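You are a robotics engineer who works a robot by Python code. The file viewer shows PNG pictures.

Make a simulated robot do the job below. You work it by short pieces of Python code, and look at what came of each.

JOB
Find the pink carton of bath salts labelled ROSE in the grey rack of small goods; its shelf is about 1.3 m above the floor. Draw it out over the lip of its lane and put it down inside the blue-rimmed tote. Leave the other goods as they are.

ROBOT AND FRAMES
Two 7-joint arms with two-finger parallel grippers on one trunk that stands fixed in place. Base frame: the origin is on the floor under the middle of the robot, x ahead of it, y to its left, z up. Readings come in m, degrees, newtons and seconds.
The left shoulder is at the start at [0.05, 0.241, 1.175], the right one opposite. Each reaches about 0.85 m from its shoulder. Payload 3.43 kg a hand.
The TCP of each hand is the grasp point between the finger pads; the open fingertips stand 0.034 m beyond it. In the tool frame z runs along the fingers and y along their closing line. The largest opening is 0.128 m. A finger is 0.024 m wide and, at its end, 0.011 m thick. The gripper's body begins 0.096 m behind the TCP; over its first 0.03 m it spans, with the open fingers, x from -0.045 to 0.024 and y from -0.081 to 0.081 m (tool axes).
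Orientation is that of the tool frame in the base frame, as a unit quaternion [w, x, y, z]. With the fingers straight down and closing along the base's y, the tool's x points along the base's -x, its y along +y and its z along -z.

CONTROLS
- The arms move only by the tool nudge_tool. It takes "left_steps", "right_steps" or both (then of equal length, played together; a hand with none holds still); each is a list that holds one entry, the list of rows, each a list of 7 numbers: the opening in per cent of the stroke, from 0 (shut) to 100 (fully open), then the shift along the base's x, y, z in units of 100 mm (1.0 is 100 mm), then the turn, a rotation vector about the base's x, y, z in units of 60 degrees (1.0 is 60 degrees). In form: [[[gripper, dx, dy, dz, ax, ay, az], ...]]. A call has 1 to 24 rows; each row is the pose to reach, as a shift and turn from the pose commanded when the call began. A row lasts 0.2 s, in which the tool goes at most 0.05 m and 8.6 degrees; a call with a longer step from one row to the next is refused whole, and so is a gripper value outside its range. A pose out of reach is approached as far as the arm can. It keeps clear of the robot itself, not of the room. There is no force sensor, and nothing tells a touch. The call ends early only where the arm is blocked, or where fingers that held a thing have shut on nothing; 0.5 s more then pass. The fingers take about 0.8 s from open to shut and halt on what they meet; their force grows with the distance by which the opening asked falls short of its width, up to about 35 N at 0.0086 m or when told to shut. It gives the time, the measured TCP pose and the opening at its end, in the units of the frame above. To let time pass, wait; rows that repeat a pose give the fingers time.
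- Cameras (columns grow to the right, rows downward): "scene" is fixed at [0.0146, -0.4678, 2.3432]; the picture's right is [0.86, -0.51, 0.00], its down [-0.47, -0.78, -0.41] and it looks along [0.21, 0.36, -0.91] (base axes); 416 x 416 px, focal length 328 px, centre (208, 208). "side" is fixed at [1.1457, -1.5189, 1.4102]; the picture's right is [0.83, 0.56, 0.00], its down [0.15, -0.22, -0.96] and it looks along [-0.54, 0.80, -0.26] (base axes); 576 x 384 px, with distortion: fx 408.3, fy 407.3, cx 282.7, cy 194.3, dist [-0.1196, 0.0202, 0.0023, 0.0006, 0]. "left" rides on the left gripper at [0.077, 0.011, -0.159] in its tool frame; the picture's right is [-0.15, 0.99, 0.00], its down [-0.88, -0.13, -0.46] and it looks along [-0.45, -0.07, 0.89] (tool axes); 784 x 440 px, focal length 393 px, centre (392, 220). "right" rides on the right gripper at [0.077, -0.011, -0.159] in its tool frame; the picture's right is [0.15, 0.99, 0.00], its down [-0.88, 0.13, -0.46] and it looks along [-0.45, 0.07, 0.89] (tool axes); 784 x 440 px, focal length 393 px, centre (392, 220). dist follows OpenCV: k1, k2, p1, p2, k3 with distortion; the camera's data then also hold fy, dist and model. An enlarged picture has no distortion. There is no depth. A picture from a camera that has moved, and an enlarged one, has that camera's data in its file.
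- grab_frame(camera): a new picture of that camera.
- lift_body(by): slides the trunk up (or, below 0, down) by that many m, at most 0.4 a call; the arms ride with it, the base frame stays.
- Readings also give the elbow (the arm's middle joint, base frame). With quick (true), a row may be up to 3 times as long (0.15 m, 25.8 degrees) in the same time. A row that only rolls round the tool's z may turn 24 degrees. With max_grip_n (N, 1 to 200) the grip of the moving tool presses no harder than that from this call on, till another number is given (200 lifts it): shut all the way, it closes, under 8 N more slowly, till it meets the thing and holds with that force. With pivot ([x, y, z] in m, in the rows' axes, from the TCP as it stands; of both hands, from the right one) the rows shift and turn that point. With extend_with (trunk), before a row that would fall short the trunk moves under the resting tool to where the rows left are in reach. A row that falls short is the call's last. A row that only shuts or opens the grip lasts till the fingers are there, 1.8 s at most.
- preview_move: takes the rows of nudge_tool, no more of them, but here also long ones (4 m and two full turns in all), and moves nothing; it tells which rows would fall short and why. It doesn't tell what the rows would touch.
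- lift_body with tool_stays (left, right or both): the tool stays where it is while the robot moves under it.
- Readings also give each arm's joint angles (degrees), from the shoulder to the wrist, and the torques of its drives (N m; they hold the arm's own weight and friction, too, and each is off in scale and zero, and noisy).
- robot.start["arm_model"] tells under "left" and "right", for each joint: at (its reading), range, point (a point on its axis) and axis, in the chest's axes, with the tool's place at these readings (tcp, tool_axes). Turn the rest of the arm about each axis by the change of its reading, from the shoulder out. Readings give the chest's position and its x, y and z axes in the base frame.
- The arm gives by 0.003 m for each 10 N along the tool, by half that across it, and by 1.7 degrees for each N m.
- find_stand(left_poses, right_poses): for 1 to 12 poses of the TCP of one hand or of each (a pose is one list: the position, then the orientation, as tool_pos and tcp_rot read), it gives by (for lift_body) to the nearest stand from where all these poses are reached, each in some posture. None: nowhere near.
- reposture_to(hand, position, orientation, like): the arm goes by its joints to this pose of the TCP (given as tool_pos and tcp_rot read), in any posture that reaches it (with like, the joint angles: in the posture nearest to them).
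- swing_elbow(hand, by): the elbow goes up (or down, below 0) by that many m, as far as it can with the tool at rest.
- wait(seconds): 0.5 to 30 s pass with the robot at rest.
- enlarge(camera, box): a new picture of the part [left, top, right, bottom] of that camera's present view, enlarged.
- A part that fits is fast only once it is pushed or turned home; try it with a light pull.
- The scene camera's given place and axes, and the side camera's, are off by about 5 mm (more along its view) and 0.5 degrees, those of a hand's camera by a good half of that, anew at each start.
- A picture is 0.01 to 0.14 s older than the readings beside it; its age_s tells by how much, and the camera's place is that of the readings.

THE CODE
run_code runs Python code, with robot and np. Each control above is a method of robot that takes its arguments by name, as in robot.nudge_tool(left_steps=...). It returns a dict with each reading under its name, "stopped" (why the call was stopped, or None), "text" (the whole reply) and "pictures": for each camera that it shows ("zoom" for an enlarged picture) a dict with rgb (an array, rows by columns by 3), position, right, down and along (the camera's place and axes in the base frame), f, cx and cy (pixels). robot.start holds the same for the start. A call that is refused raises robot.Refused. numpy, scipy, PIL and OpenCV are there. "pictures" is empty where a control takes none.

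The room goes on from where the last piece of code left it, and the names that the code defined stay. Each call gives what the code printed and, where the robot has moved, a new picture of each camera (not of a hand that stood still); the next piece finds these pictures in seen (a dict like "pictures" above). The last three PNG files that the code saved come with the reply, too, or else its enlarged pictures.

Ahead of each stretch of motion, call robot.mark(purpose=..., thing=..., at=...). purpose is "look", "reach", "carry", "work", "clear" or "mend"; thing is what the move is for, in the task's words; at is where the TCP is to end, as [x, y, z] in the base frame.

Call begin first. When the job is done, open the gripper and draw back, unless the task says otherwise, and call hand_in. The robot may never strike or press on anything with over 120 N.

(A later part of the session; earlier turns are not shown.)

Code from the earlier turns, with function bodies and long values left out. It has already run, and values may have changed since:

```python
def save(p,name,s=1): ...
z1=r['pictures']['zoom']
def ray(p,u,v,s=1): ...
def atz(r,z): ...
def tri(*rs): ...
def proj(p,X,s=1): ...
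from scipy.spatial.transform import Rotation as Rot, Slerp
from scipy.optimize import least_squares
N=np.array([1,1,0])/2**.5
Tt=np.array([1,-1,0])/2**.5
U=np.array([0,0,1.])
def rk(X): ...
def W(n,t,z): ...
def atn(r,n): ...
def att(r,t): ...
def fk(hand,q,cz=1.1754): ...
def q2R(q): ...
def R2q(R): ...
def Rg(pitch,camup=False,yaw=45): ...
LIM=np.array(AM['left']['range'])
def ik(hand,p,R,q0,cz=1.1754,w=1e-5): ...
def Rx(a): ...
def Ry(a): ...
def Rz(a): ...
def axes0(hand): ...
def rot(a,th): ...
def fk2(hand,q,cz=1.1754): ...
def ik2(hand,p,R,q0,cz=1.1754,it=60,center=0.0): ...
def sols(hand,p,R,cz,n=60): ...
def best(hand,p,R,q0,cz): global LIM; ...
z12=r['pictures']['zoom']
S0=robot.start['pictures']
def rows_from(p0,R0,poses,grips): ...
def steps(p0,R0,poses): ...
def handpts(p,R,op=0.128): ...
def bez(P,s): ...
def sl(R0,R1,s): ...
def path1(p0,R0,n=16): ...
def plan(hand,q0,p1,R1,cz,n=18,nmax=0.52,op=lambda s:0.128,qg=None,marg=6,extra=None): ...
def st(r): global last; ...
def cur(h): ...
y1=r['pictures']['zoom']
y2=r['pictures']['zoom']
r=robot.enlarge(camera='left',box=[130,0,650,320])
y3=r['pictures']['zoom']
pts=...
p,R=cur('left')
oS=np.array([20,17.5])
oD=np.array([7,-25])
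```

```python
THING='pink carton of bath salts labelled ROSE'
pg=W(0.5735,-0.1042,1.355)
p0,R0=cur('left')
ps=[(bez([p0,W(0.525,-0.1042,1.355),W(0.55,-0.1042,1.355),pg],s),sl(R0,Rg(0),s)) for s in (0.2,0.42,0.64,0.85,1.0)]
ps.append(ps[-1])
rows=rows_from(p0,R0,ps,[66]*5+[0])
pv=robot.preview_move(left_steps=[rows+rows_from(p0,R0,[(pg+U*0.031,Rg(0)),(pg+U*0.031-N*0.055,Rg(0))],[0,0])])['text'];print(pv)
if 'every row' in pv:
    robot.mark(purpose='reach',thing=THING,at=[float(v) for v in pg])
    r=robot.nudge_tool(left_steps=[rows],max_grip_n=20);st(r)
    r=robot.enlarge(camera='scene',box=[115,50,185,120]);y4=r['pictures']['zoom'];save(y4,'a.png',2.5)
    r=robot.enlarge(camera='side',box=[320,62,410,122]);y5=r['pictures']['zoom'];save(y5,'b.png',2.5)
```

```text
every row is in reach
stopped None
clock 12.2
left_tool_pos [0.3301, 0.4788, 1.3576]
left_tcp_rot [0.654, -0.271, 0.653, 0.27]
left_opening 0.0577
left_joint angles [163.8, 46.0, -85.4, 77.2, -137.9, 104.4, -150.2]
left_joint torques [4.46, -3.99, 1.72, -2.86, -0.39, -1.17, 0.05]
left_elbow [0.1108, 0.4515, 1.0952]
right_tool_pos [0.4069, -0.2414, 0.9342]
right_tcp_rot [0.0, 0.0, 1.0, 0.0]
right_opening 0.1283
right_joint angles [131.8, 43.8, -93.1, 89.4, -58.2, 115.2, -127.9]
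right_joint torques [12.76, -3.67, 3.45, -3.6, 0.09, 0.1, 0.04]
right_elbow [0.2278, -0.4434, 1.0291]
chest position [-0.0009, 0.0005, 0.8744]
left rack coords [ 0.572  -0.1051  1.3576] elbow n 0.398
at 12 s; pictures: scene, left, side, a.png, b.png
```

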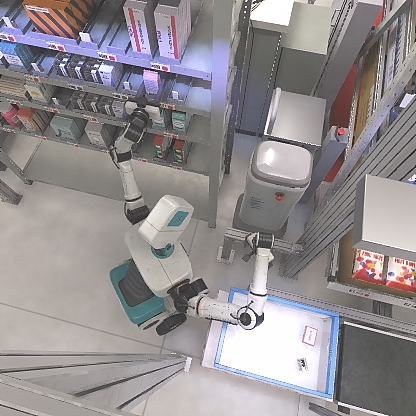

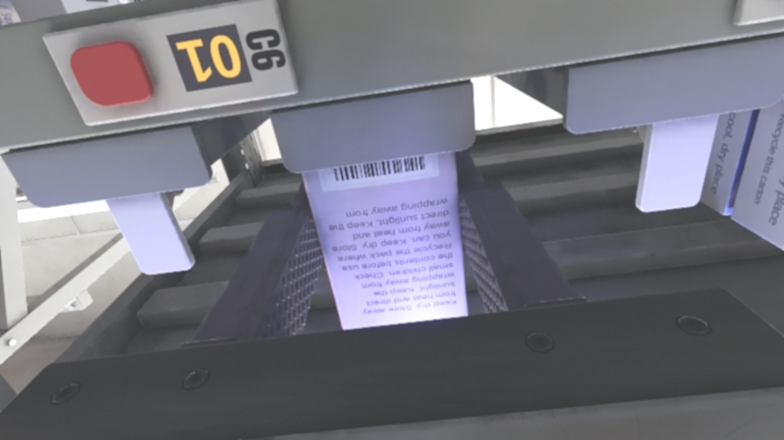

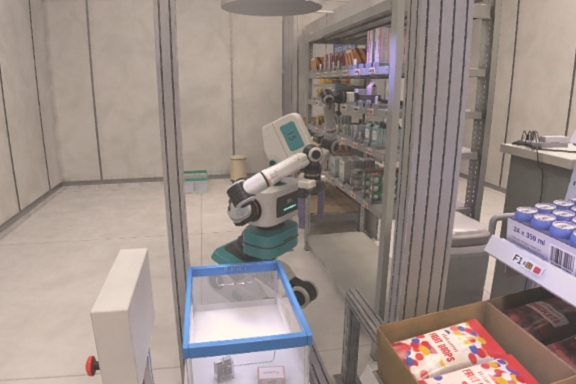

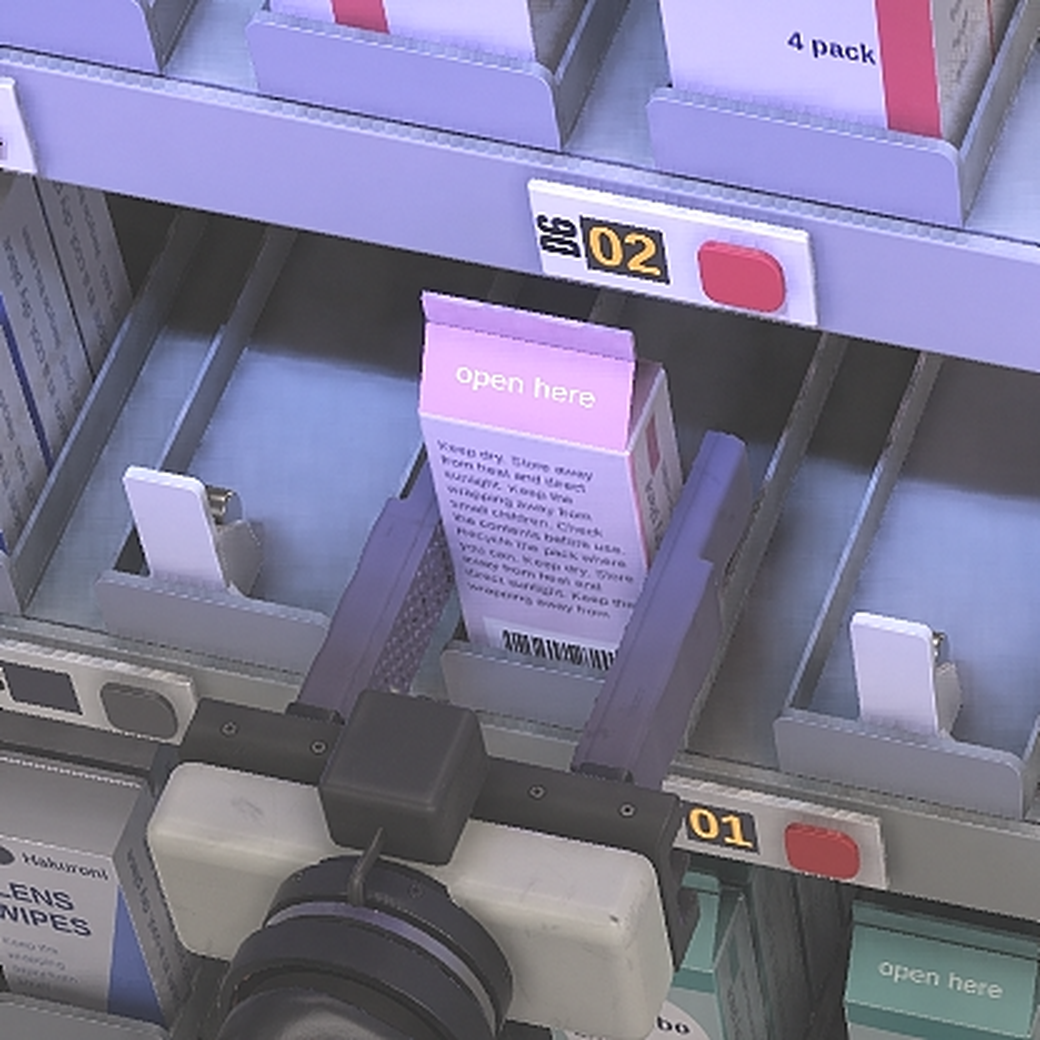

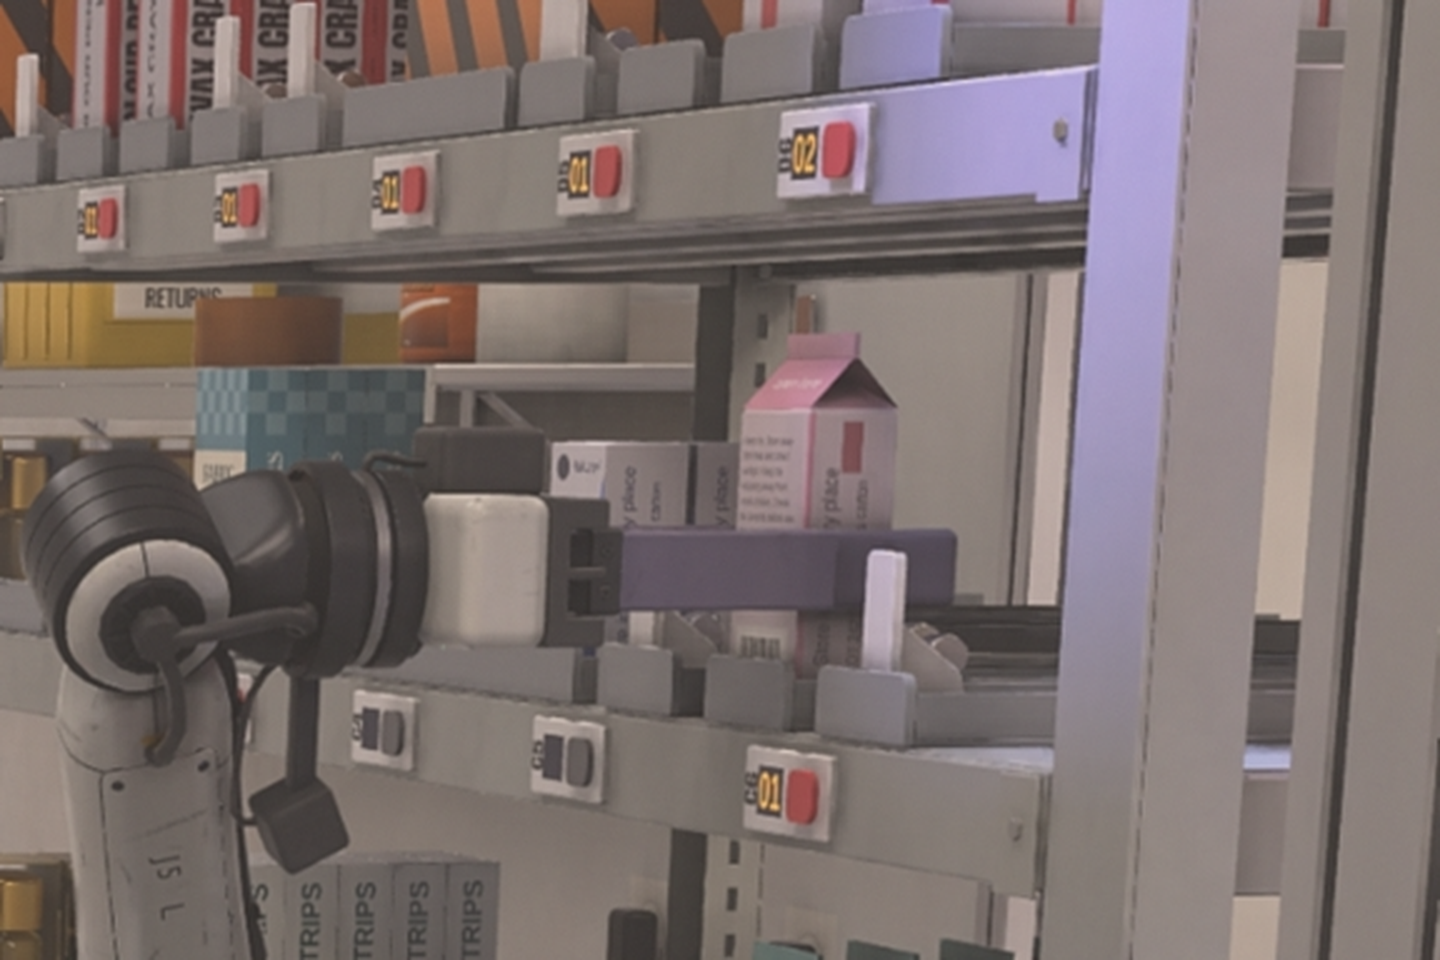

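```python
L2=seen['left']
p0,R0=cur('left')
robot.mark(purpose='work',thing=THING,at=[float(v) for v in p0+U*0.031])
r=robot.nudge_tool(left_steps=[[[0,0,0,0.10,0,0,0],[0,0,0,0.22,0,0,0],[0,0,0,0.31,0,0,0]]]);st(r)
r=robot.enlarge(camera='side',box=[320,62,410,122]);y6=r['pictures']['zoom'];save(y6,'b.png',2.5)
r=robot.enlarge(camera='left',box=[130,0,650,320]);y7=r['pictures']['zoom'];save(y7,'c.png',2)
```

```text
stopped None
clock 13.2
left_tool_pos [0.3302, 0.4773, 1.3883]
left_tcp_rot [0.652, -0.271, 0.655, 0.269]
left_opening 0.0577
left_joint angles [165.2, 40.2, -85.6, 66.6, -138.4, 101.7, -154.1]
left_joint torques [4.27, -2.89, 1.21, -2.42, -0.74, -2.05, 0.15]
left_elbow [0.112, 0.4259, 1.1173]
right_tool_pos [0.4068, -0.2415, 0.9342]
right_tcp_rot [0.0, 0.0, 1.0, 0.0]
right_opening 0.1283
right_joint angles [131.8, 43.8, -93.1, 89.4, -58.2, 115.2, -127.9]
right_joint torques [12.64, -3.42, 3.53, -3.63, 0.09, 0.1, 0.03]
right_elbow [0.2278, -0.4434, 1.0291]
chest position [-0.001, 0.0004, 0.8744]
left rack coords [ 0.571  -0.104   1.3883] elbow n 0.38
at 13 s; pictures: scene, left, side, b.png, c.png
```

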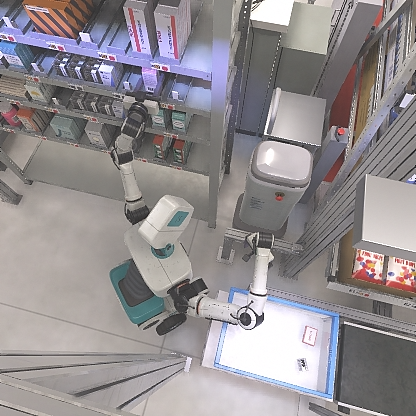

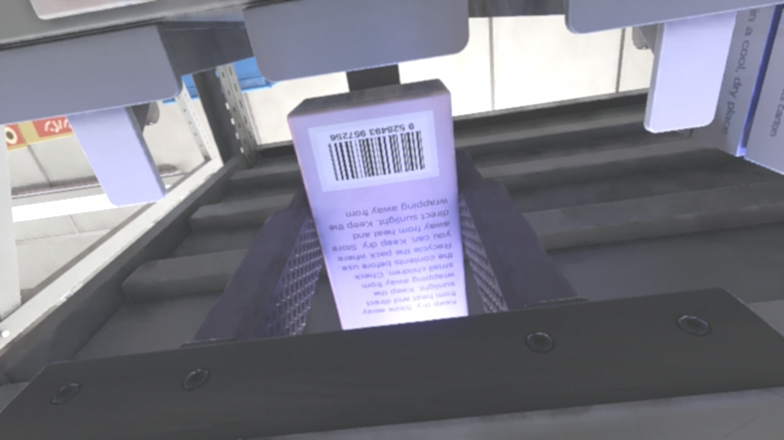

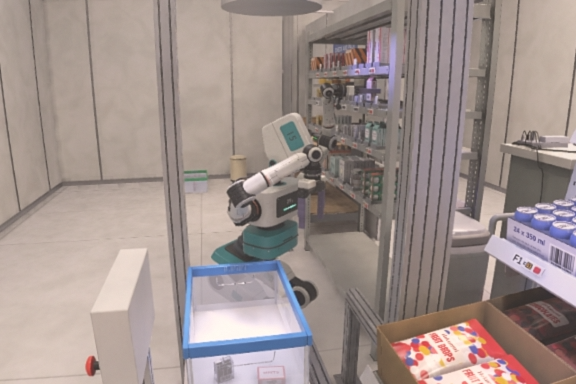

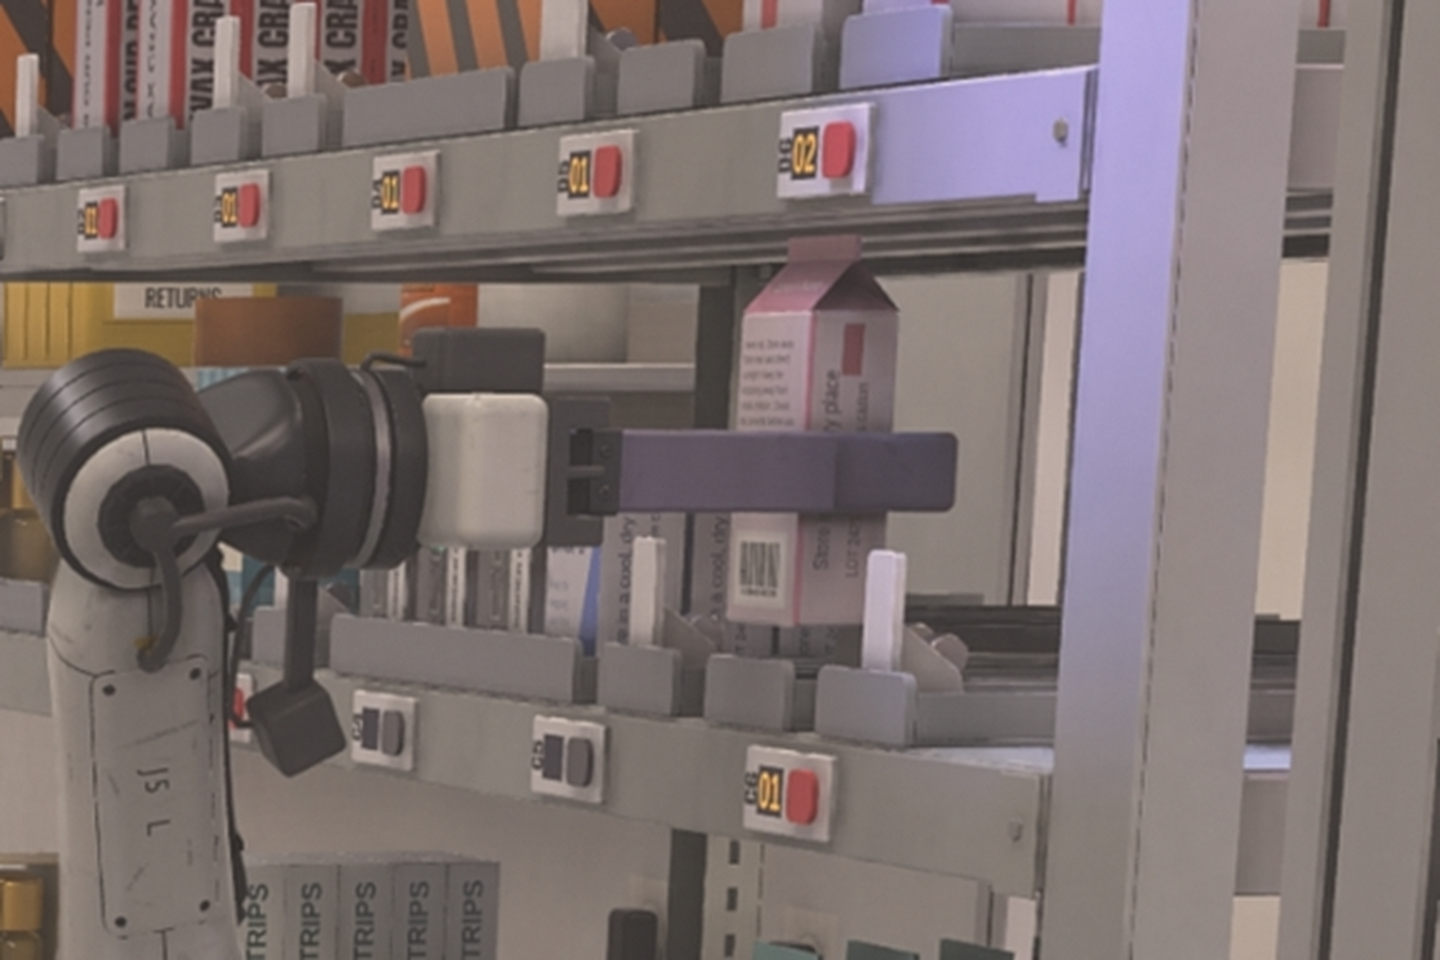

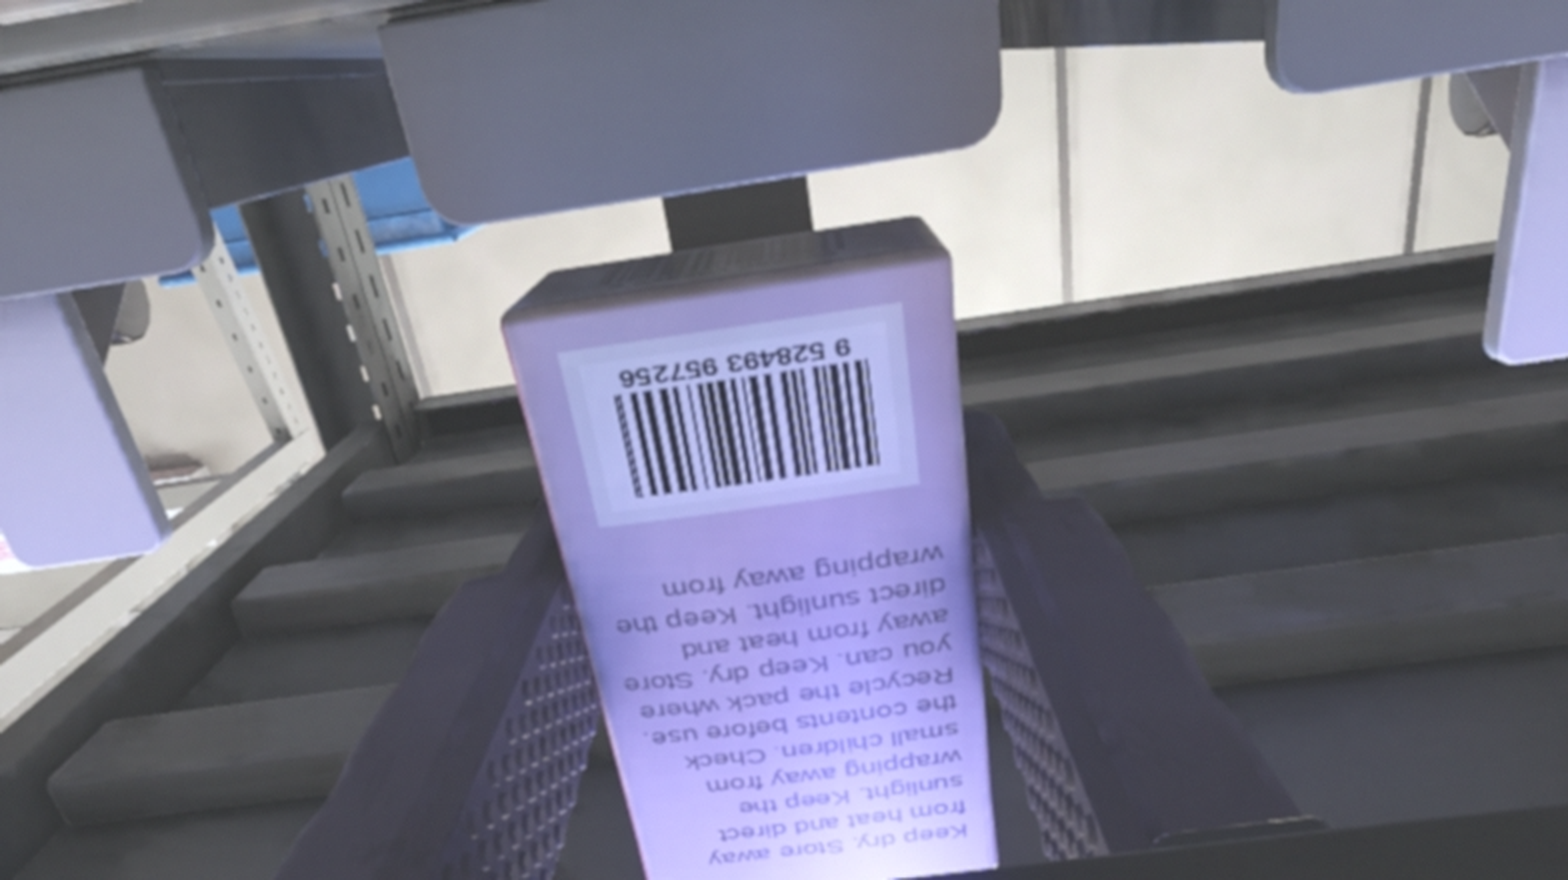

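```python
pL,RL=cur('left')
for uv in((503,320),(950,251)): print('bottom edge in tool',RL.T@(atn(ray(y7,*uv,2),0.558)-pL))
def follow(hand,q,ps,cz=0.8744,sub=4):
    p0,R0=fk2(hand,q,cz)[:2];out=[]
    for p,R in ps:
        for s in np.arange(1,sub+1)/sub: q,e,P=ik2(hand,p0+(p-p0)*s,sl(R0,R,s),q,cz)
        p0,R0=p,R;out.append((q,e,P))
    return out
print('min-norm test',follow('left',[169.6,43.4,-83.5,83,-137,111.7,-150],[(np.array([0.3301,0.4788,1.3576]),Rg(0))])[0][0],follow('left',[163.8,46,-85.4,77.2,-137.9,104.4,-150.2],[(pL,RL)])[0][0])
print('gantry foot',atz(ray(S0['scene'],186,363),0))
print('head face',tri(ray(z1,296,311),ray(z12,445,228,2)),'head top',tri(ray(z1,268,255),ray(z12,462,170,2)))
print('chest front',atz(ray(S0['scene'],186,262),1.25),atz(ray(S0['scene'],148,285),1.25))
CZ=0.8744
qL=np.array(last['left_joint angles']);qR=np.array(last['right_joint angles'])
def Rrel(RLh,sg): 
    z=RLh[:,0];y=sg*RLh[:,2];return np.column_stack([np.cross(y,z),y,z])
for sg in(-1,1):
  for wt in (0.0,0.5,3):
    def f(x):
        a,b=x[:7],x[7:]
        p,R,P,_=fk2('left',a,CZ);p2,R2,P2,_=fk2('right',b,CZ)
        Rr=Rrel(R,sg);m=15
        return np.r_[(p2-(p-R[:,0]*0.03))*100,Rot.from_matrix(R2@Rr.T).as_rotvec()*30,(a-qL)*0.004,(b-qR)*0.004,
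          np.maximum(0,a-LIM[:,1]+m)*.1,np.maximum(0,LIM[:,0]+m-a)*.1,np.maximum(0,b-LIM[:,1]+m)*.1,np.maximum(0,LIM[:,0]+m-b)*.1,
          max(0,P[3]@N-0.42)*50,max(0,0.36-p[0])*50,max(0,p[0]-0.5)*50,max(0,0.29-P[5][0])*50,max(0,0.27-P2[5][0])*50,wt*(R[:,0]+U)]
    x=least_squares(f,np.r_[[140,30,-100,90,-60,70,-150],qR]).x
    p,R,P,_=fk2('left',x[:7],CZ);P2=fk2('right',x[7:],CZ)[2]
    print(sg,wt,'cost',round((f(x)**2).sum(),3),np.round(x[:7]),np.round(x[7:]),'\n   p',p,'zL',R[:,2],'down',R[:,0],'elL',P[3],'elR',P2[3])
```

```text
bottom edge in tool [ 0.0508 -0.029  -0.0127]
bottom edge in tool [ 0.051   0.0307 -0.0128]
min-norm test [ 163.9107   45.9846  -85.4146   77.2925 -137.867   104.5897 -150.2708] [ 165.1679   40.1316  -85.5844   66.525  -138.3129  101.7092 -154.1042]
gantry foot [-0.1254 -0.4248  0.    ]
head face (array([ 0.1609, -0.0051,  1.4992]), [0.0037939570609538216, 0.0037939570609538263]) head top (array([0.1521, 0.0588, 1.5835]), [0.008014392142165792, 0.008014392142165736])
chest front [ 0.1011 -0.1759  1.25  ] [-0.0449 -0.1795  1.25  ]
-1 0.0 cost 0.139 [ 123.   13.  -76.  100. -103.   56. -157.] [ 129.   49.  -75.   80.  -49.  100. -157.] 
   p [ 0.4226 -0.1709  1.0307] zL [ 0.562  -0.7262 -0.396 ] down [ 0.2046  0.586  -0.7841] elL [0.3034 0.2906 1.0464] elR [ 0.2168 -0.4607  1.0167]
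-1 0.5 cost 0.222 [ 124.   13.  -87.  108. -118.   39. -134.] [ 141.   52.  -93.   88.  -46.  100. -157.] 
   p [ 0.404  -0.2034  0.9848] zL [ 0.4834 -0.8232 -0.2979] down [ 0.1854  0.4288 -0.8841] elL [0.303  0.2911 1.0468] elR [ 0.1803 -0.4746  1.032 ]
-1 3 cost 0.315 [  75.    4.  -76.   94. -140.   17. -147.] [ 144.   44. -121.   88.  -54.  100. -156.] 
   p [ 0.4412 -0.277   0.8595] zL [ 0.2299 -0.9731 -0.0146] down [ 0.0064  0.0165 -0.9998] elL [0.3504 0.2437 0.7972] elR [ 0.1969 -0.445   1.0565]
1 0.0 cost 0.18 [ 147.   -8. -111.   94. -149.   98. -142.] [124.  33. -80.  51. -20.  83. -77.] 
   p [ 0.4912 -0.0652  1.152 ] zL [0.8527 0.1384 0.5038] down [-0.0025  0.9653 -0.261 ] elL [0.2202 0.1793 1.1265] elR [ 0.2726 -0.3929  1.0283]
1 0.5 cost 0.351 [ 117.   -8.  -91.   93. -149.   73. -109.] [ 141.   36. -118.   60.  -37.  100.  -36.] 
   p [ 0.5002 -0.2236  0.9613] zL [ 0.8919 -0.4383 -0.1112] down [ 0.081   0.3969 -0.9143] elL [0.3217 0.178  1.0101] elR [ 0.2205 -0.4085  1.0724]
1 3 cost 0.566 [  78.    3.  -71.   92. -149.   29. -137.] [ 144.   28. -132.   65.  -43.  100.   -1.] 
   p [ 0.5001 -0.2569  0.9024] zL [ 0.4294 -0.9028 -0.0252] down [ 0.0083  0.0319 -0.9995] elL [0.3545 0.2387 0.8156] elR [ 0.2262 -0.3711  1.0943]
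at 13 s; pictures: none, as the robot has not moved
```

```python
CART=np.array([[x,y,z] for x in(0.052,-0.051) for y in(-0.03,0.03) for z in(-0.013,0.017)]+[[-0.075,y,0.002] for y in(-0.03,0.03)])
def f(x,sg=-1,wt=0.2):
    a,b=x[:7],x[7:]
    p,R,P,_=fk2('left',a,CZ);p2,R2,P2,_=fk2('right',b,CZ)
    Rr=Rrel(R,sg);m=18
    return np.r_[(p2-(p-R[:,0]*0.03))*100,Rot.from_matrix(R2@Rr.T).as_rotvec()*30,(a-qL)*0.004,(b-qR)*0.004,
      np.maximum(0,a-LIM[:,1]+m)*.1,np.maximum(0,LIM[:,0]+m-a)*.1,np.maximum(0,b-LIM[:,1]+m)*.1,np.maximum(0,LIM[:,0]+m-b)*.1,max(0,b[5]-88)*.1,
      max(0,P[3]@N-0.42)*50,max(0,p[0]-0.5)*50,max(0,0.32-P[5][0])*50,max(0,0.30-P2[5][0])*50,wt*(R[:,0]+U)]
xh=least_squares(f,np.r_[[125,15,-80,100,-100,56,-150],qR]).x
pH,RH,P,_=fk2('left',xh[:7],CZ);print(np.round(xh),pH,RH)
out=[(pL-N*d,RL) for d in(0.010,0.025,0.043)]
qo=follow('left',qL,out)[-1][0]
def carry(c1,c2,n=21):
    ps=list(out);p0=out[-1][0]
    u=np.arange(1,n+1)/n
    for s in u:
        sp=s+0.5*s*s*(1-s)-0.35*s*(1-s)**2
        sr=s+0.6*s*s*(1-s)-0.5*s*(1-s)**2
        ps.append((bez([p0,p0+c1,pH+c2,pH],sp),sl(RL,RH,sr)))
    return ps
def report(ps):
    print(steps(pL,RL,ps))
    for (p,R),(q,e,P) in zip(ps,follow('left',qL,ps)):
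        C=CART@R.T+p
        print(np.round(q),round(e,3),rk(p),'el n %.3f hand n %.3f cart n %.3f z %.3f..%.3f'%(P[3]@N,(handpts(p,R,0.058)@N).max(),(C@N).max(),C[:,2].min(),C[:,2].max()),'wr',np.round(P[5],2),'cam',np.round(p+R@[0.085,0.01,-0.16],2))
psL=carry(-0.09*N+0.06*Tt,np.array([0.02,0.2,0.16]));report(psL)
```

```text
[ 129.   16.  -93.  104. -113.   32. -154.  134.   56.  -82.   95.  -57.
   88. -154.] [ 0.4421 -0.1808  1.0105] [[ 0.423   0.7436  0.5178]
 [ 0.5153  0.2726 -0.8125]
 [-0.7454  0.6105 -0.2679]]
(np.float64(0.05151573226397258), np.float64(6.884422917245901))
[ 166.   40.  -85.   67. -138.  103. -154.] 0.0 [ 0.561  -0.104   1.3883] el n 0.377 hand n 0.595 cart n 0.578 z 1.336..1.463 wr [0.16 0.3  1.39] cam [0.2  0.36 1.3 ]
[ 167.   39.  -85.   69. -138.  105. -153.] 0.0 [ 0.546  -0.104   1.3883] el n 0.373 hand n 0.580 cart n 0.563 z 1.336..1.463 wr [0.15 0.29 1.39] cam [0.19 0.35 1.3 ]
[ 168.   38.  -85.   70. -137.  108. -153.] 0.0 [ 0.528  -0.104   1.3883] el n 0.367 hand n 0.562 cart n 0.545 z 1.336..1.463 wr [0.13 0.28 1.39] cam [0.18 0.34 1.3 ]
[ 168.   39.  -83.   72. -135.  108. -154.] 0.0 [ 0.5189 -0.097   1.3876] el n 0.368 hand n 0.555 cart n 0.538 z 1.335..1.463 wr [0.12 0.28 1.39] cam [0.17 0.34 1.3 ]
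[ 168.   40.  -82.   74. -133.  108. -154.] 0.0 [ 0.5084 -0.0866  1.385 ] el n 0.370 hand n 0.547 cart n 0.530 z 1.331..1.461 wr [0.11 0.27 1.38] cam [0.17 0.33 1.3 ]
[ 167.   41.  -80.   77. -130.  107. -154.] 0.0 [ 0.4966 -0.0724  1.3801] el n 0.373 hand n 0.538 cart n 0.521 z 1.326..1.457 wr [0.11 0.27 1.37] cam [0.16 0.33 1.29]
[ 166.   42.  -78.   81. -126.  107. -153.] 0.0 [ 0.4836 -0.0539  1.3724] el n 0.378 hand n 0.527 cart n 0.511 z 1.317..1.450 wr [0.1  0.26 1.36] cam [0.16 0.32 1.28]
[ 165.   42.  -76.   85. -123.  106. -152.] 0.0 [ 0.4694 -0.0311  1.3617] el n 0.384 hand n 0.516 cart n 0.501 z 1.305..1.440 wr [0.1  0.26 1.35] cam [0.16 0.31 1.27]
[ 163.   43.  -73.   89. -119.  105. -151.] 0.0 [ 0.4542 -0.0041  1.3479] el n 0.392 hand n 0.503 cart n 0.489 z 1.290..1.427 wr [0.1  0.25 1.33] cam [0.16 0.3  1.26]
[ 160.   44.  -71.   94. -115.  103. -149.] 0.0 [0.438  0.0267 1.3309] el n 0.400 hand n 0.489 cart n 0.477 z 1.273..1.411 wr [0.1  0.24 1.32] cam [0.17 0.28 1.24]
[ 157.   44.  -70.   99. -112.   99. -147.] 0.0 [0.4209 0.0609 1.311 ] el n 0.409 hand n 0.473 cart n 0.463 z 1.252..1.391 wr [0.11 0.23 1.3 ] cam [0.18 0.27 1.22]
[ 154.   44.  -69.  103. -110.   95. -145.] 0.0 [0.403  0.0977 1.2885] el n 0.418 hand n 0.456 cart n 0.448 z 1.229..1.369 wr [0.12 0.21 1.28] cam [0.2  0.25 1.2 ]
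[ 150.   44.  -68.  107. -109.   91. -144.] 0.0 [0.3843 0.1361 1.2639] el n 0.426 hand n 0.438 cart n 0.433 z 1.204..1.345 wr [0.13 0.2  1.26] cam [0.22 0.23 1.18]
[ 146.   43.  -68.  111. -108.   86. -143.] 0.0 [0.365  0.1753 1.2376] el n 0.435 hand n 0.418 cart n 0.416 z 1.178..1.318 wr [0.15 0.18 1.23] cam [0.24 0.21 1.16]
[ 142.   41.  -68.  114. -109.   80. -142.] 0.0 [0.3452 0.2143 1.2103] el n 0.442 hand n 0.397 cart n 0.398 z 1.150..1.291 wr [0.17 0.17 1.21] cam [0.26 0.19 1.14]
[ 138.   39.  -69.  115. -111.   75. -143.] 0.0 [0.3251 0.252  1.1826] el n 0.448 hand n 0.375 cart n 0.379 z 1.122..1.262 wr [0.19 0.15 1.19] cam [0.28 0.16 1.12]
[ 134.   36.  -71.  116. -113.   69. -144.] 0.0 [0.3049 0.2877 1.1551] el n 0.453 hand n 0.359 cart n 0.360 z 1.094..1.234 wr [0.21 0.13 1.17] cam [0.3  0.14 1.1 ]
[ 130.   33.  -72.  115. -115.   64. -145.] 0.0 [0.2848 0.3206 1.1284] el n 0.456 hand n 0.348 cart n 0.340 z 1.067..1.207 wr [0.24 0.11 1.15] cam [0.32 0.12 1.08]
[ 127.   30.  -74.  114. -116.   59. -148.] 0.0 [0.2651 0.3501 1.103 ] el n 0.457 hand n 0.337 cart n 0.321 z 1.041..1.180 wr [0.26 0.09 1.14] cam [0.34 0.09 1.06]
[ 124.   26.  -75.  112. -117.   55. -150.] 0.0 [0.2461 0.3758 1.0795] el n 0.456 hand n 0.329 cart n 0.301 z 1.018..1.156 wr [0.27 0.07 1.12] cam [0.36 0.07 1.05]
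[ 122.   23.  -77.  110. -117.   51. -154.] 0.0 [0.2282 0.3977 1.0582] el n 0.454 hand n 0.323 cart n 0.285 z 0.996..1.134 wr [0.29 0.05 1.11] cam [0.38 0.05 1.03]
[ 120.   20.  -78.  108. -117.   48. -157.] 0.0 [0.2118 0.4156 1.0394] el n 0.450 hand n 0.317 cart n 0.269 z 0.978..1.114 wr [0.3  0.04 1.09] cam [0.39 0.03 1.02]
[ 118.   18.  -79.  106. -116.   45. -160.] 0.0 [0.1971 0.4297 1.0234] el n 0.446 hand n 0.310 cart n 0.255 z 0.962..1.098 wr [0.31 0.02 1.08] cam [0.4  0.01 1.01]
[ 117.   16.  -80.  104. -115.   43. -162.] 0.0 [0.1848 0.4405 1.0105] el n 0.441 hand n 0.304 cart n 0.244 z 0.949..1.084 wr [0.32 0.01 1.07] cam [ 0.4 -0.   1. ]
at 13 s; pictures: none, as the robot has not moved
```

```python
import time
def boxd(p): return np.linalg.norm(np.maximum(0,np.maximum(np.array([-0.08,-0.095,0.98])-p,p-np.array([0.20,0.095,1.34]))))
def fast(hand,q,ps):
    out=[];q=np.array(q)
    for p,R in ps:
        for k in range(2):
            pp,RR,P,J=fk2(hand,q,CZ)
            e=np.r_[p-pp,Rot.from_matrix(R@RR.T).as_rotvec()]
            if k==0:
                dq=np.degrees(J.T@np.linalg.solve(J@J.T+1e-6*np.eye(6),e));J=fk2(hand,q+dq/2,CZ)[3]
            q=q+np.degrees(J.T@np.linalg.solve(J@J.T+1e-6*np.eye(6),e))
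        out.append((q,P))
    return out
pR0,RR0=cur('right')
pH0,RH0=pH.copy(),RH.copy()
def build(x):
    pH=pH0+x[0:3];RH=Rot.from_rotvec(x[3:6]).as_matrix()@RH0
    ps=list(out);p0=out[-1][0];rv=Rot.from_matrix(RH@RL.T).as_rotvec()
    for s in np.arange(1,22)/21:
        sp=s+0.5*s*s*(1-s)-0.35*s*(1-s)**2
        sr=s+0.6*s*s*(1-s)-0.5*s*(1-s)**2
        ps.append((bez([p0,p0+x[6:9],pH+x[9:12],pH],sp),Rot.from_rotvec(rv*sr+x[12:15]*sr*(1-sr)).as_matrix()@RL))
    Rr=Rrel(RH,-1);pre=pH-RH[:,0]*0.135+RH[:,2]*0.002
    pr=[(pR0+(pre-pR0)*s,sl(RR0,Rr,s)) for s in (0.25,0.5,0.75,1)]+[(pH-RH[:,0]*0.03,Rr)]
    return ps,pr,pH,RH
def cost(x):
    ps,pr,pH,RH=build(x);r=[];ql=qL;pl=pL
    for i,((p,R),(q,P)) in enumerate(zip(ps,fast('left',qL,ps))):
        m=3 if i<8 else 10
        r+=list((q-ql)*0.012)+list((p-pl)*4)+[max(0,np.linalg.norm(p-pl)-0.047)*100];ql=q;pl=p
        r+=list(np.maximum(0,q-LIM[:,1]+m)*.1)+list(np.maximum(0,LIM[:,0]+m-q)*.1)
        r+=[max(0,P[3]@N-0.42)*40]+[max(0,0.11-boxd(P[5]*a+P[3]*(1-a)))*30 for a in(1,0.7)]
        if i>=3: r+=[max(0,p@N-max(0.46,0.528-0.009*(i-2)))*100]
        if i in(3,4): r+=[(p[2]-pL[2])*60]
    ql=qR
    for i,(q,P) in enumerate(fast('right',qR,pr)):
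        m=0 if i<2 else 12
        r+=list((q-ql)*0.005)+list(np.maximum(0,q-LIM[:,1]+m)*.1)+list(np.maximum(0,LIM[:,0]+m-q)*.1);ql=q
        r+=[max(0,0.13-boxd(P[5]))*30]
    r+=list(x[12:15]*0.2)+[max(0,pH[0]-0.5)*50]+list(0.2*(RH[:,0]+U))
    return np.array(r)
t0=time.time()
xo=least_squares(cost,np.r_[np.zeros(6),-0.09*N+0.06*Tt,0.02,0.2,0.16,0,0,0],max_nfev=25,diff_step=None).x
print(time.time()-t0,xo)
psL,pr,pH,RH=build(xo);print(pH,RH);report(psL)
for (p,R),(q,e,P) in zip(pr,follow('right',qR,pr)): print(np.round(q),round(e,4),p,P[3])
```

```text
7.278245687484741 [-0.027   0.0106  0.2255 -0.1615 -0.8924 -0.0865  0.0088 -0.1391 -0.0113
  0.1868  0.2427  0.3394 -0.2121 -0.4852 -0.185 ]
[ 0.4151 -0.1702  1.236 ] [[ 0.9097  0.0351  0.4137]
 [ 0.3727  0.37   -0.851 ]
 [-0.183   0.9284  0.3235]]
(np.float64(0.04249301665723518), np.float64(7.091641741773169))
[ 166.   40.  -85.   67. -138.  103. -154.] 0.0 [ 0.561  -0.104   1.3883] el n 0.377 hand n 0.595 cart n 0.578 z 1.336..1.463 wr [0.16 0.3  1.39] cam [0.2  0.36 1.3 ]
[ 167.   39.  -85.   69. -138.  105. -153.] 0.0 [ 0.546  -0.104   1.3883] el n 0.373 hand n 0.580 cart n 0.563 z 1.336..1.463 wr [0.15 0.29 1.39] cam [0.19 0.35 1.3 ]
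[ 168.   38.  -85.   70. -137.  108. -153.] 0.0 [ 0.528  -0.104   1.3883] el n 0.367 hand n 0.562 cart n 0.545 z 1.336..1.463 wr [0.13 0.28 1.39] cam [0.18 0.34 1.3 ]
[ 167.   40.  -83.   74. -136.  107. -151.] 0.0 [ 0.5191 -0.0926  1.3878] el n 0.372 hand n 0.555 cart n 0.539 z 1.335..1.463 wr [0.13 0.27 1.38] cam [0.18 0.33 1.3 ]
[ 167.   41.  -82.   78. -135.  105. -150.] 0.0 [ 0.51   -0.0774  1.3888] el n 0.377 hand n 0.549 cart n 0.534 z 1.335..1.464 wr [0.12 0.27 1.37] cam [0.18 0.33 1.29]
[ 165.   42.  -81.   82. -135.  103. -148.] 0.0 [ 0.5008 -0.0582  1.3916] el n 0.383 hand n 0.542 cart n 0.530 z 1.337..1.467 wr [0.12 0.26 1.36] cam [0.19 0.32 1.28]
[ 164.   42.  -80.   85. -134.   99. -147.] 0.0 [ 0.4918 -0.0348  1.3961] el n 0.388 hand n 0.535 cart n 0.526 z 1.341..1.471 wr [0.13 0.25 1.35] cam [0.2  0.31 1.28]
[ 162.   42.  -79.   87. -134.   94. -146.] 0.0 [ 0.4829 -0.0073  1.4022] el n 0.394 hand n 0.529 cart n 0.522 z 1.346..1.477 wr [0.14 0.24 1.34] cam [0.21 0.3  1.28]
[ 160.   42.  -78.   89. -135.   88. -145.] 0.0 [0.4741 0.0239 1.4094] el n 0.399 hand n 0.522 cart n 0.518 z 1.353..1.484 wr [0.15 0.23 1.33] cam [0.23 0.29 1.28]
[ 157.   42.  -78.   90. -136.   82. -145.] 0.0 [0.465  0.0584 1.4172] el n 0.405 hand n 0.514 cart n 0.514 z 1.360..1.490 wr [0.16 0.23 1.32] cam [0.25 0.28 1.28]
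[ 155.   40.  -78.   90. -137.   74. -145.] 0.0 [0.4554 0.0953 1.4246] el n 0.410 hand n 0.504 cart n 0.508 z 1.367..1.497 wr [0.18 0.22 1.31] cam [0.28 0.27 1.28]
[ 152.   39.  -78.   89. -138.   67. -146.] 0.0 [0.4446 0.1337 1.4308] el n 0.414 hand n 0.493 cart n 0.501 z 1.373..1.501 wr [0.21 0.21 1.31] cam [0.31 0.25 1.28]
[ 149.   37.  -78.   87. -140.   58. -147.] 0.0 [0.4323 0.1725 1.4348] el n 0.418 hand n 0.480 cart n 0.491 z 1.377..1.503 wr [0.23 0.2  1.31] cam [0.34 0.24 1.29]
[ 146.   35.  -78.   85. -141.   50. -149.] 0.0 [0.418  0.2109 1.4357] el n 0.420 hand n 0.463 cart n 0.479 z 1.379..1.502 wr [0.25 0.19 1.3 ] cam [0.36 0.22 1.29]
[ 144.   32.  -79.   83. -141.   43. -151.] 0.0 [0.4013 0.2476 1.4326] el n 0.421 hand n 0.444 cart n 0.463 z 1.377..1.497 wr [0.28 0.18 1.3 ] cam [0.39 0.2  1.29]
[ 142.   30.  -79.   81. -141.   36. -154.] 0.0 [0.382  0.2817 1.425 ] el n 0.421 hand n 0.444 cart n 0.444 z 1.370..1.486 wr [0.3  0.16 1.29] cam [0.41 0.18 1.29]
[ 141.   28.  -81.   79. -141.   29. -156.] 0.0 [0.36   0.3125 1.4125] el n 0.420 hand n 0.439 cart n 0.422 z 1.359..1.471 wr [0.32 0.15 1.28] cam [0.43 0.16 1.29]
[ 140.   26.  -82.   79. -141.   24. -159.] 0.0 [0.3355 0.3393 1.3952] el n 0.418 hand n 0.431 cart n 0.396 z 1.344..1.451 wr [0.33 0.13 1.27] cam [0.44 0.13 1.28]
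[ 139.   24.  -83.   80. -141.   20. -160.] 0.0 [0.3089 0.3618 1.3734] el n 0.417 hand n 0.418 cart n 0.369 z 1.324..1.426 wr [0.34 0.11 1.26] cam [0.45 0.11 1.27]
[ 137.   23.  -84.   81. -142.   18. -161.] 0.0 [0.2807 0.3799 1.348 ] el n 0.416 hand n 0.401 cart n 0.342 z 1.300..1.398 wr [0.34 0.1  1.24] cam [0.45 0.08 1.25]
[ 136.   21.  -83.   84. -144.   17. -162.] 0.0 [0.2519 0.3936 1.3199] el n 0.417 hand n 0.381 cart n 0.313 z 1.274..1.368 wr [0.34 0.08 1.22] cam [0.45 0.06 1.24]
[ 134.   20.  -83.   88. -147.   17. -162.] 0.0 [0.2236 0.4035 1.2907] el n 0.419 hand n 0.360 cart n 0.284 z 1.246..1.336 wr [0.33 0.06 1.2 ] cam [0.44 0.04 1.22]
[ 131.   19.  -82.   91. -150.   19. -162.] 0.0 [0.1969 0.41   1.2621] el n 0.420 hand n 0.339 cart n 0.257 z 1.219..1.306 wr [0.33 0.04 1.18] cam [0.44 0.02 1.2 ]
[ 129.   17.  -81.   94. -153.   21. -162.] 0.0 [0.1732 0.4139 1.236 ] el n 0.421 hand n 0.319 cart n 0.233 z 1.194..1.279 wr [0.32 0.03 1.16] cam [0.43 0.   1.18]
[ 142.   47.  -85.   96.  -62.  113. -133.] 0.0 [ 0.3784 -0.2367  1.016 ] [ 0.1863 -0.4551  1.0531]
[ 150.   50.  -77.   98.  -67.  110. -140.] 0.0 [ 0.35   -0.2318  1.0978] [ 0.1525 -0.4651  1.0632]
[ 155.   52.  -70.   98.  -73.  103. -150.] 0.0 [ 0.3216 -0.227   1.1795] [ 0.1289 -0.4735  1.0646]
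[ 157.   54.  -64.   96.  -78.   92. -160.] 0.0 [ 0.2931 -0.2222  1.2613] [ 0.1173 -0.4807  1.06  ]
[ 148.   50.  -70.   98.  -87.   81. -159.] 0.0 [ 0.3878 -0.1813  1.2415] [ 0.1558 -0.4672  1.0589]
at 13 s; pictures: none, as the robot has not moved
```

```python
def cost2(x):
    ps,pr,pH,RH=build(x);r=[];ql=qL;pl=pL
    for i,((p,R),(q,P)) in enumerate(zip(ps,fast('left',qL,ps))):
        m=3 if i<8 else 10
        r+=list((q-ql)*0.012)+list((p-pl)*4)+[max(0,np.linalg.norm(p-pl)-0.047)*200];ql=q;pl=p
        r+=list(np.maximum(0,q-LIM[:,1]+m)*.1)+list(np.maximum(0,LIM[:,0]+m-q)*.1)
        r+=[max(0,P[3]@N-0.435)*60,max(0,22-q[5])*0.05]+[max(0,0.11-boxd(P[5]*a+P[3]*(1-a)))*30 for a in(1,0.7)]
        if i>=3: r+=[max(0,p@N-max(0.46,0.528-0.010*(i-2)))*100]
        if i in(3,4): r+=[(p[2]-pL[2])*60]
    ql=qR
    for i,(q,P) in enumerate(fast('right',qR,pr)):
        m=0 if i<3 else 8
        r+=list((q-ql)*0.005)+list(np.maximum(0,q-LIM[:,1]+m)*.1)+list(np.maximum(0,LIM[:,0]+m-q)*.1);ql=q
        r+=[max(0,0.13-boxd(P[5]))*30]
    r+=list(x[12:15]*0.3)+[max(0,pH[0]-0.5)*50]+list(0.6*(RH[:,0]+U))+list(2*(pH-pR0))
    return np.array(r)
xo=least_squares(cost2,np.r_[np.zeros(6),-0.09*N+0.06*Tt,0.02,0.2,0.16,0,0,0],max_nfev=40).x
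print(xo)
psL,pr,pH,RH=build(xo);print(pH,RH);report(psL)
for (p,R),(q,e,P) in zip(pr,follow('right',qR,pr)): print(np.round(q),round(e,4),p,P[3],P[5])
```

```text
[ 0.0016 -0.0134  0.0671 -0.1474 -0.2598  0.0173 -0.0016 -0.1451 -0.0057
  0.2137  0.2029  0.3913  0.2122 -0.7677 -0.3997]
[ 0.4437 -0.1942  1.0775] [[ 0.6015  0.5621  0.5677]
 [ 0.4183  0.3837 -0.8232]
 [-0.6806  0.7327 -0.0043]]
(np.float64(0.04704232830839733), np.float64(6.889089742830002))
[ 166.   40.  -85.   67. -138.  103. -154.] 0.0 [ 0.561  -0.104   1.3883] el n 0.377 hand n 0.595 cart n 0.578 z 1.336..1.463 wr [0.16 0.3  1.39] cam [0.2  0.36 1.3 ]
[ 167.   39.  -85.   69. -138.  105. -153.] 0.0 [ 0.546  -0.104   1.3883] el n 0.373 hand n 0.580 cart n 0.563 z 1.336..1.463 wr [0.15 0.29 1.39] cam [0.19 0.35 1.3 ]
[ 168.   38.  -85.   70. -137.  108. -153.] 0.0 [ 0.528  -0.104   1.3883] el n 0.367 hand n 0.562 cart n 0.545 z 1.336..1.463 wr [0.13 0.28 1.39] cam [0.18 0.34 1.3 ]
[ 167.   40.  -83.   74. -136.  107. -152.] 0.0 [ 0.518  -0.0926  1.388 ] el n 0.372 hand n 0.555 cart n 0.538 z 1.335..1.463 wr [0.12 0.27 1.38] cam [0.18 0.34 1.3 ]
[ 167.   41.  -81.   77. -134.  105. -151.] 0.0 [ 0.5077 -0.0768  1.3883] el n 0.376 hand n 0.547 cart n 0.532 z 1.335..1.464 wr [0.12 0.27 1.37] cam [0.18 0.33 1.29]
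[ 165.   42.  -79.   81. -132.  103. -149.] 0.0 [ 0.4974 -0.0561  1.3891] el n 0.382 hand n 0.540 cart n 0.527 z 1.335..1.465 wr [0.12 0.26 1.36] cam [0.18 0.32 1.28]
[ 164.   43.  -78.   84. -130.   99. -148.] 0.0 [ 0.4874 -0.0302  1.3903] el n 0.389 hand n 0.533 cart n 0.522 z 1.335..1.466 wr [0.12 0.26 1.35] cam [0.19 0.31 1.28]
[ 161.   43.  -76.   87. -129.   95. -147.] 0.0 [0.4777 0.0007 1.3916] el n 0.396 hand n 0.526 cart n 0.517 z 1.335..1.468 wr [0.13 0.25 1.34] cam [0.2  0.3  1.27]
[ 159.   43.  -75.   89. -128.   89. -147.] 0.0 [0.4682 0.0362 1.3925] el n 0.403 hand n 0.518 cart n 0.512 z 1.335..1.469 wr [0.14 0.24 1.33] cam [0.22 0.29 1.27]
[ 156.   42.  -74.   90. -127.   83. -146.] 0.0 [0.4587 0.0757 1.3924] el n 0.410 hand n 0.510 cart n 0.506 z 1.334..1.469 wr [0.16 0.23 1.32] cam [0.25 0.28 1.27]
[ 152.   41.  -73.   91. -127.   76. -147.] 0.0 [0.4488 0.118  1.3906] el n 0.417 hand n 0.501 cart n 0.500 z 1.332..1.467 wr [0.18 0.22 1.31] cam [0.27 0.26 1.26]
[ 149.   40.  -73.   90. -126.   70. -147.] 0.0 [0.4381 0.1622 1.3865] el n 0.423 hand n 0.490 cart n 0.492 z 1.327..1.463 wr [0.2  0.21 1.31] cam [0.3  0.24 1.26]
[ 145.   37.  -73.   89. -126.   63. -149.] 0.0 [0.426  0.2067 1.3791] el n 0.428 hand n 0.477 cart n 0.482 z 1.319..1.456 wr [0.23 0.2  1.3 ] cam [0.33 0.22 1.25]
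[ 142.   35.  -73.   88. -125.   56. -151.] 0.0 [0.4122 0.2502 1.3681] el n 0.432 hand n 0.462 cart n 0.469 z 1.307..1.444 wr [0.26 0.18 1.29] cam [0.36 0.2  1.25]
[ 139.   32.  -74.   87. -124.   50. -154.] 0.0 [0.3961 0.2915 1.3529] el n 0.434 hand n 0.444 cart n 0.454 z 1.292..1.429 wr [0.28 0.17 1.28] cam [0.39 0.18 1.24]
[ 136.   29.  -74.   85. -123.   45. -157.] 0.0 [0.3776 0.3292 1.3332] el n 0.435 hand n 0.431 cart n 0.436 z 1.272..1.409 wr [0.31 0.15 1.26] cam [0.41 0.15 1.22]
[ 134.   27.  -75.   85. -122.   41. -160.] 0.0 [0.3565 0.3624 1.309 ] el n 0.435 hand n 0.418 cart n 0.415 z 1.248..1.385 wr [0.32 0.13 1.25] cam [0.43 0.12 1.21]
[ 132.   25.  -76.   86. -121.   38. -162.] 0.0 [0.333  0.3904 1.2806] el n 0.435 hand n 0.408 cart n 0.391 z 1.220..1.356 wr [0.34 0.11 1.23] cam [0.44 0.1  1.19]
[ 130.   23.  -77.   87. -121.   36. -162.] 0.0 [0.3075 0.4128 1.2486] el n 0.435 hand n 0.394 cart n 0.365 z 1.188..1.324 wr [0.34 0.09 1.21] cam [0.45 0.07 1.16]
[ 128.   21.  -78.   90. -123.   35. -162.] 0.0 [0.2804 0.4295 1.214 ] el n 0.435 hand n 0.376 cart n 0.338 z 1.154..1.289 wr [0.34 0.07 1.18] cam [0.45 0.05 1.14]
[ 125.   19.  -79.   93. -126.   35. -160.] 0.0 [0.2526 0.4409 1.178 ] el n 0.435 hand n 0.357 cart n 0.311 z 1.119..1.252 wr [0.34 0.05 1.16] cam [0.44 0.03 1.11]
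[ 123.   17.  -79.   97. -130.   36. -157.] 0.0 [0.2252 0.4477 1.142 ] el n 0.435 hand n 0.336 cart n 0.284 z 1.084..1.216 wr [0.33 0.03 1.13] cam [0.43 0.01 1.08]
[ 121.   16.  -80.  100. -134.   38. -154.] 0.0 [0.1993 0.4507 1.1079] el n 0.434 hand n 0.315 cart n 0.259 z 1.050..1.181 wr [0.32 0.01 1.1 ] cam [ 0.42 -0.01  1.05]
[ 119.   14.  -80.  103. -138.   40. -151.] 0.0 [0.1764 0.451  1.0775] el n 0.433 hand n 0.296 cart n 0.236 z 1.020..1.151 wr [0.31 0.   1.08] cam [ 0.41 -0.02  1.03]
[ 138.   46.  -88.   89.  -60.  115. -136.] 0.0 [ 0.396  -0.2442  0.993 ] [ 0.2028 -0.4518  1.0434] [ 0.3506 -0.2622  1.2239]
[ 142.   48.  -82.   87.  -61.  113. -145.] 0.0 [ 0.3852 -0.2469  1.0518] [ 0.1827 -0.4599  1.05  ] [ 0.2994 -0.2884  1.2677]
[ 146.   50.  -77.   84.  -62.  111. -154.] 0.0 [ 0.3744 -0.2496  1.1106] [ 0.1678 -0.4645  1.0548] [ 0.2557 -0.3186  1.3026]
[ 148.   50.  -72.   78.  -63.  107. -164.] 0.0 [ 0.3636 -0.2523  1.1694] [ 0.1579 -0.4657  1.0595] [ 0.2217 -0.3511  1.33  ]
[ 138.   52.  -75.   91.  -67.   93. -160.] 0.0 [ 0.4256 -0.2068  1.0979] [ 0.1832 -0.4739  1.0306] [ 0.2837 -0.3055  1.2586]
at 13 s; pictures: none, as the robot has not moved
```

```python
Rr=Rrel(RH,-1);pre=pH-RH[:,0]*0.135+RH[:,2]*0.002
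def ease(s): s=np.clip(s,0,1);return s*s*(3-2*s)
psR=[(pR0+(pre-pR0)*ease((i-5)/19),sl(RR0,Rr,ease((i-4.5)/19.5))) for i in range(1,25)]
gR=[100-48*ease((i-5)/19) for i in range(1,25)]
def dense(p,R,op):
    L=[[x,sy*(op/2+d),z] for sy in(-1,1) for x in(-0.012,0.012) for d in(0,0.017) for z in np.linspace(-0.096,0.034,8)]
    L+=[[x,y,z] for x in(-0.045,0.024) for y in np.linspace(-.081,.081,7) for z in(-0.096,-0.15)]+[[0.1,0,-0.15]]
    return np.array(L)@R.T+p
from scipy.spatial.distance import cdist
for i,((p,R),(p2,R2),g,(q,e,P)) in enumerate(zip(psL,psR,gR,follow('right',qR,psR))):
    if i>3: print(i,round(cdist(np.vstack([dense(p,R,0.058),CART@R.T+p]),dense(p2,R2,g*0.00128)).min(),3),np.round(q),round(e,4))
print(steps(pR0,RR0,psR))
rowsL=rows_from(pL,RL,psL,[0]*24);rowsR=rows_from(pR0,RR0,psR,gR)
print(robot.preview_move(left_steps=[rowsL],right_steps=[rowsR])['text'])
# also with the right hand going in
gp=pH-RH[:,0]*0.03+RH[:,2]*0.002
print(robot.preview_move(left_steps=[rowsL[2:]+rowsL[-1:]*2],right_steps=[rowsR[2:]+rows_from(pR0,RR0,[((gp+pre)/2,Rr),(gp,Rr)],[52,52])])['text'])
```

```text
4 0.518 [ 132.   44.  -94.   89.  -58.  115. -129.] 0.0
5 0.502 [ 133.   44.  -94.   89.  -58.  115. -129.] 0.0
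6 0.483 [ 133.   44.  -93.   90.  -59.  115. -130.] 0.0
7 0.459 [ 134.   45.  -92.   90.  -59.  114. -131.] 0.0
8 0.433 [ 135.   46.  -91.   90.  -59.  114. -132.] 0.0
9 0.406 [ 136.   46.  -90.   90.  -59.  114. -134.] 0.0
10 0.376 [ 138.   47.  -88.   90.  -60.  114. -136.] 0.0
11 0.339 [ 139.   48.  -86.   90.  -60.  113. -139.] 0.0
12 0.304 [ 140.   48.  -85.   90.  -60.  113. -141.] 0.0
13 0.275 [ 142.   49.  -83.   89.  -61.  112. -144.] 0.0
14 0.24 [ 143.   49.  -81.   88.  -61.  112. -147.] 0.0
15 0.212 [ 144.   50.  -80.   86.  -62.  111. -150.] 0.0
16 0.18 [ 145.   50.  -78.   85.  -62.  111. -152.] 0.0
17 0.155 [ 146.   50.  -77.   84.  -62.  110. -155.] 0.0
18 0.141 [ 147.   50.  -76.   82.  -62.  109. -158.] 0.0
19 0.104 [ 147.   50.  -75.   81.  -62.  109. -160.] 0.0
20 0.071 [ 148.   50.  -74.   80.  -63.  108. -162.] 0.0
21 0.051 [ 148.   50.  -73.   79.  -63.  107. -163.] 0.0
22 0.036 [ 148.   50.  -73.   78.  -63.  107. -164.] 0.0
23 0.046 [ 148.   50.  -73.   78.  -63.  107. -164.] 0.0
(np.float64(0.018880618800965185), np.float64(4.438855120967197))
every row is in reach
every row is in reach
at 13 s; pictures: scene, side
```

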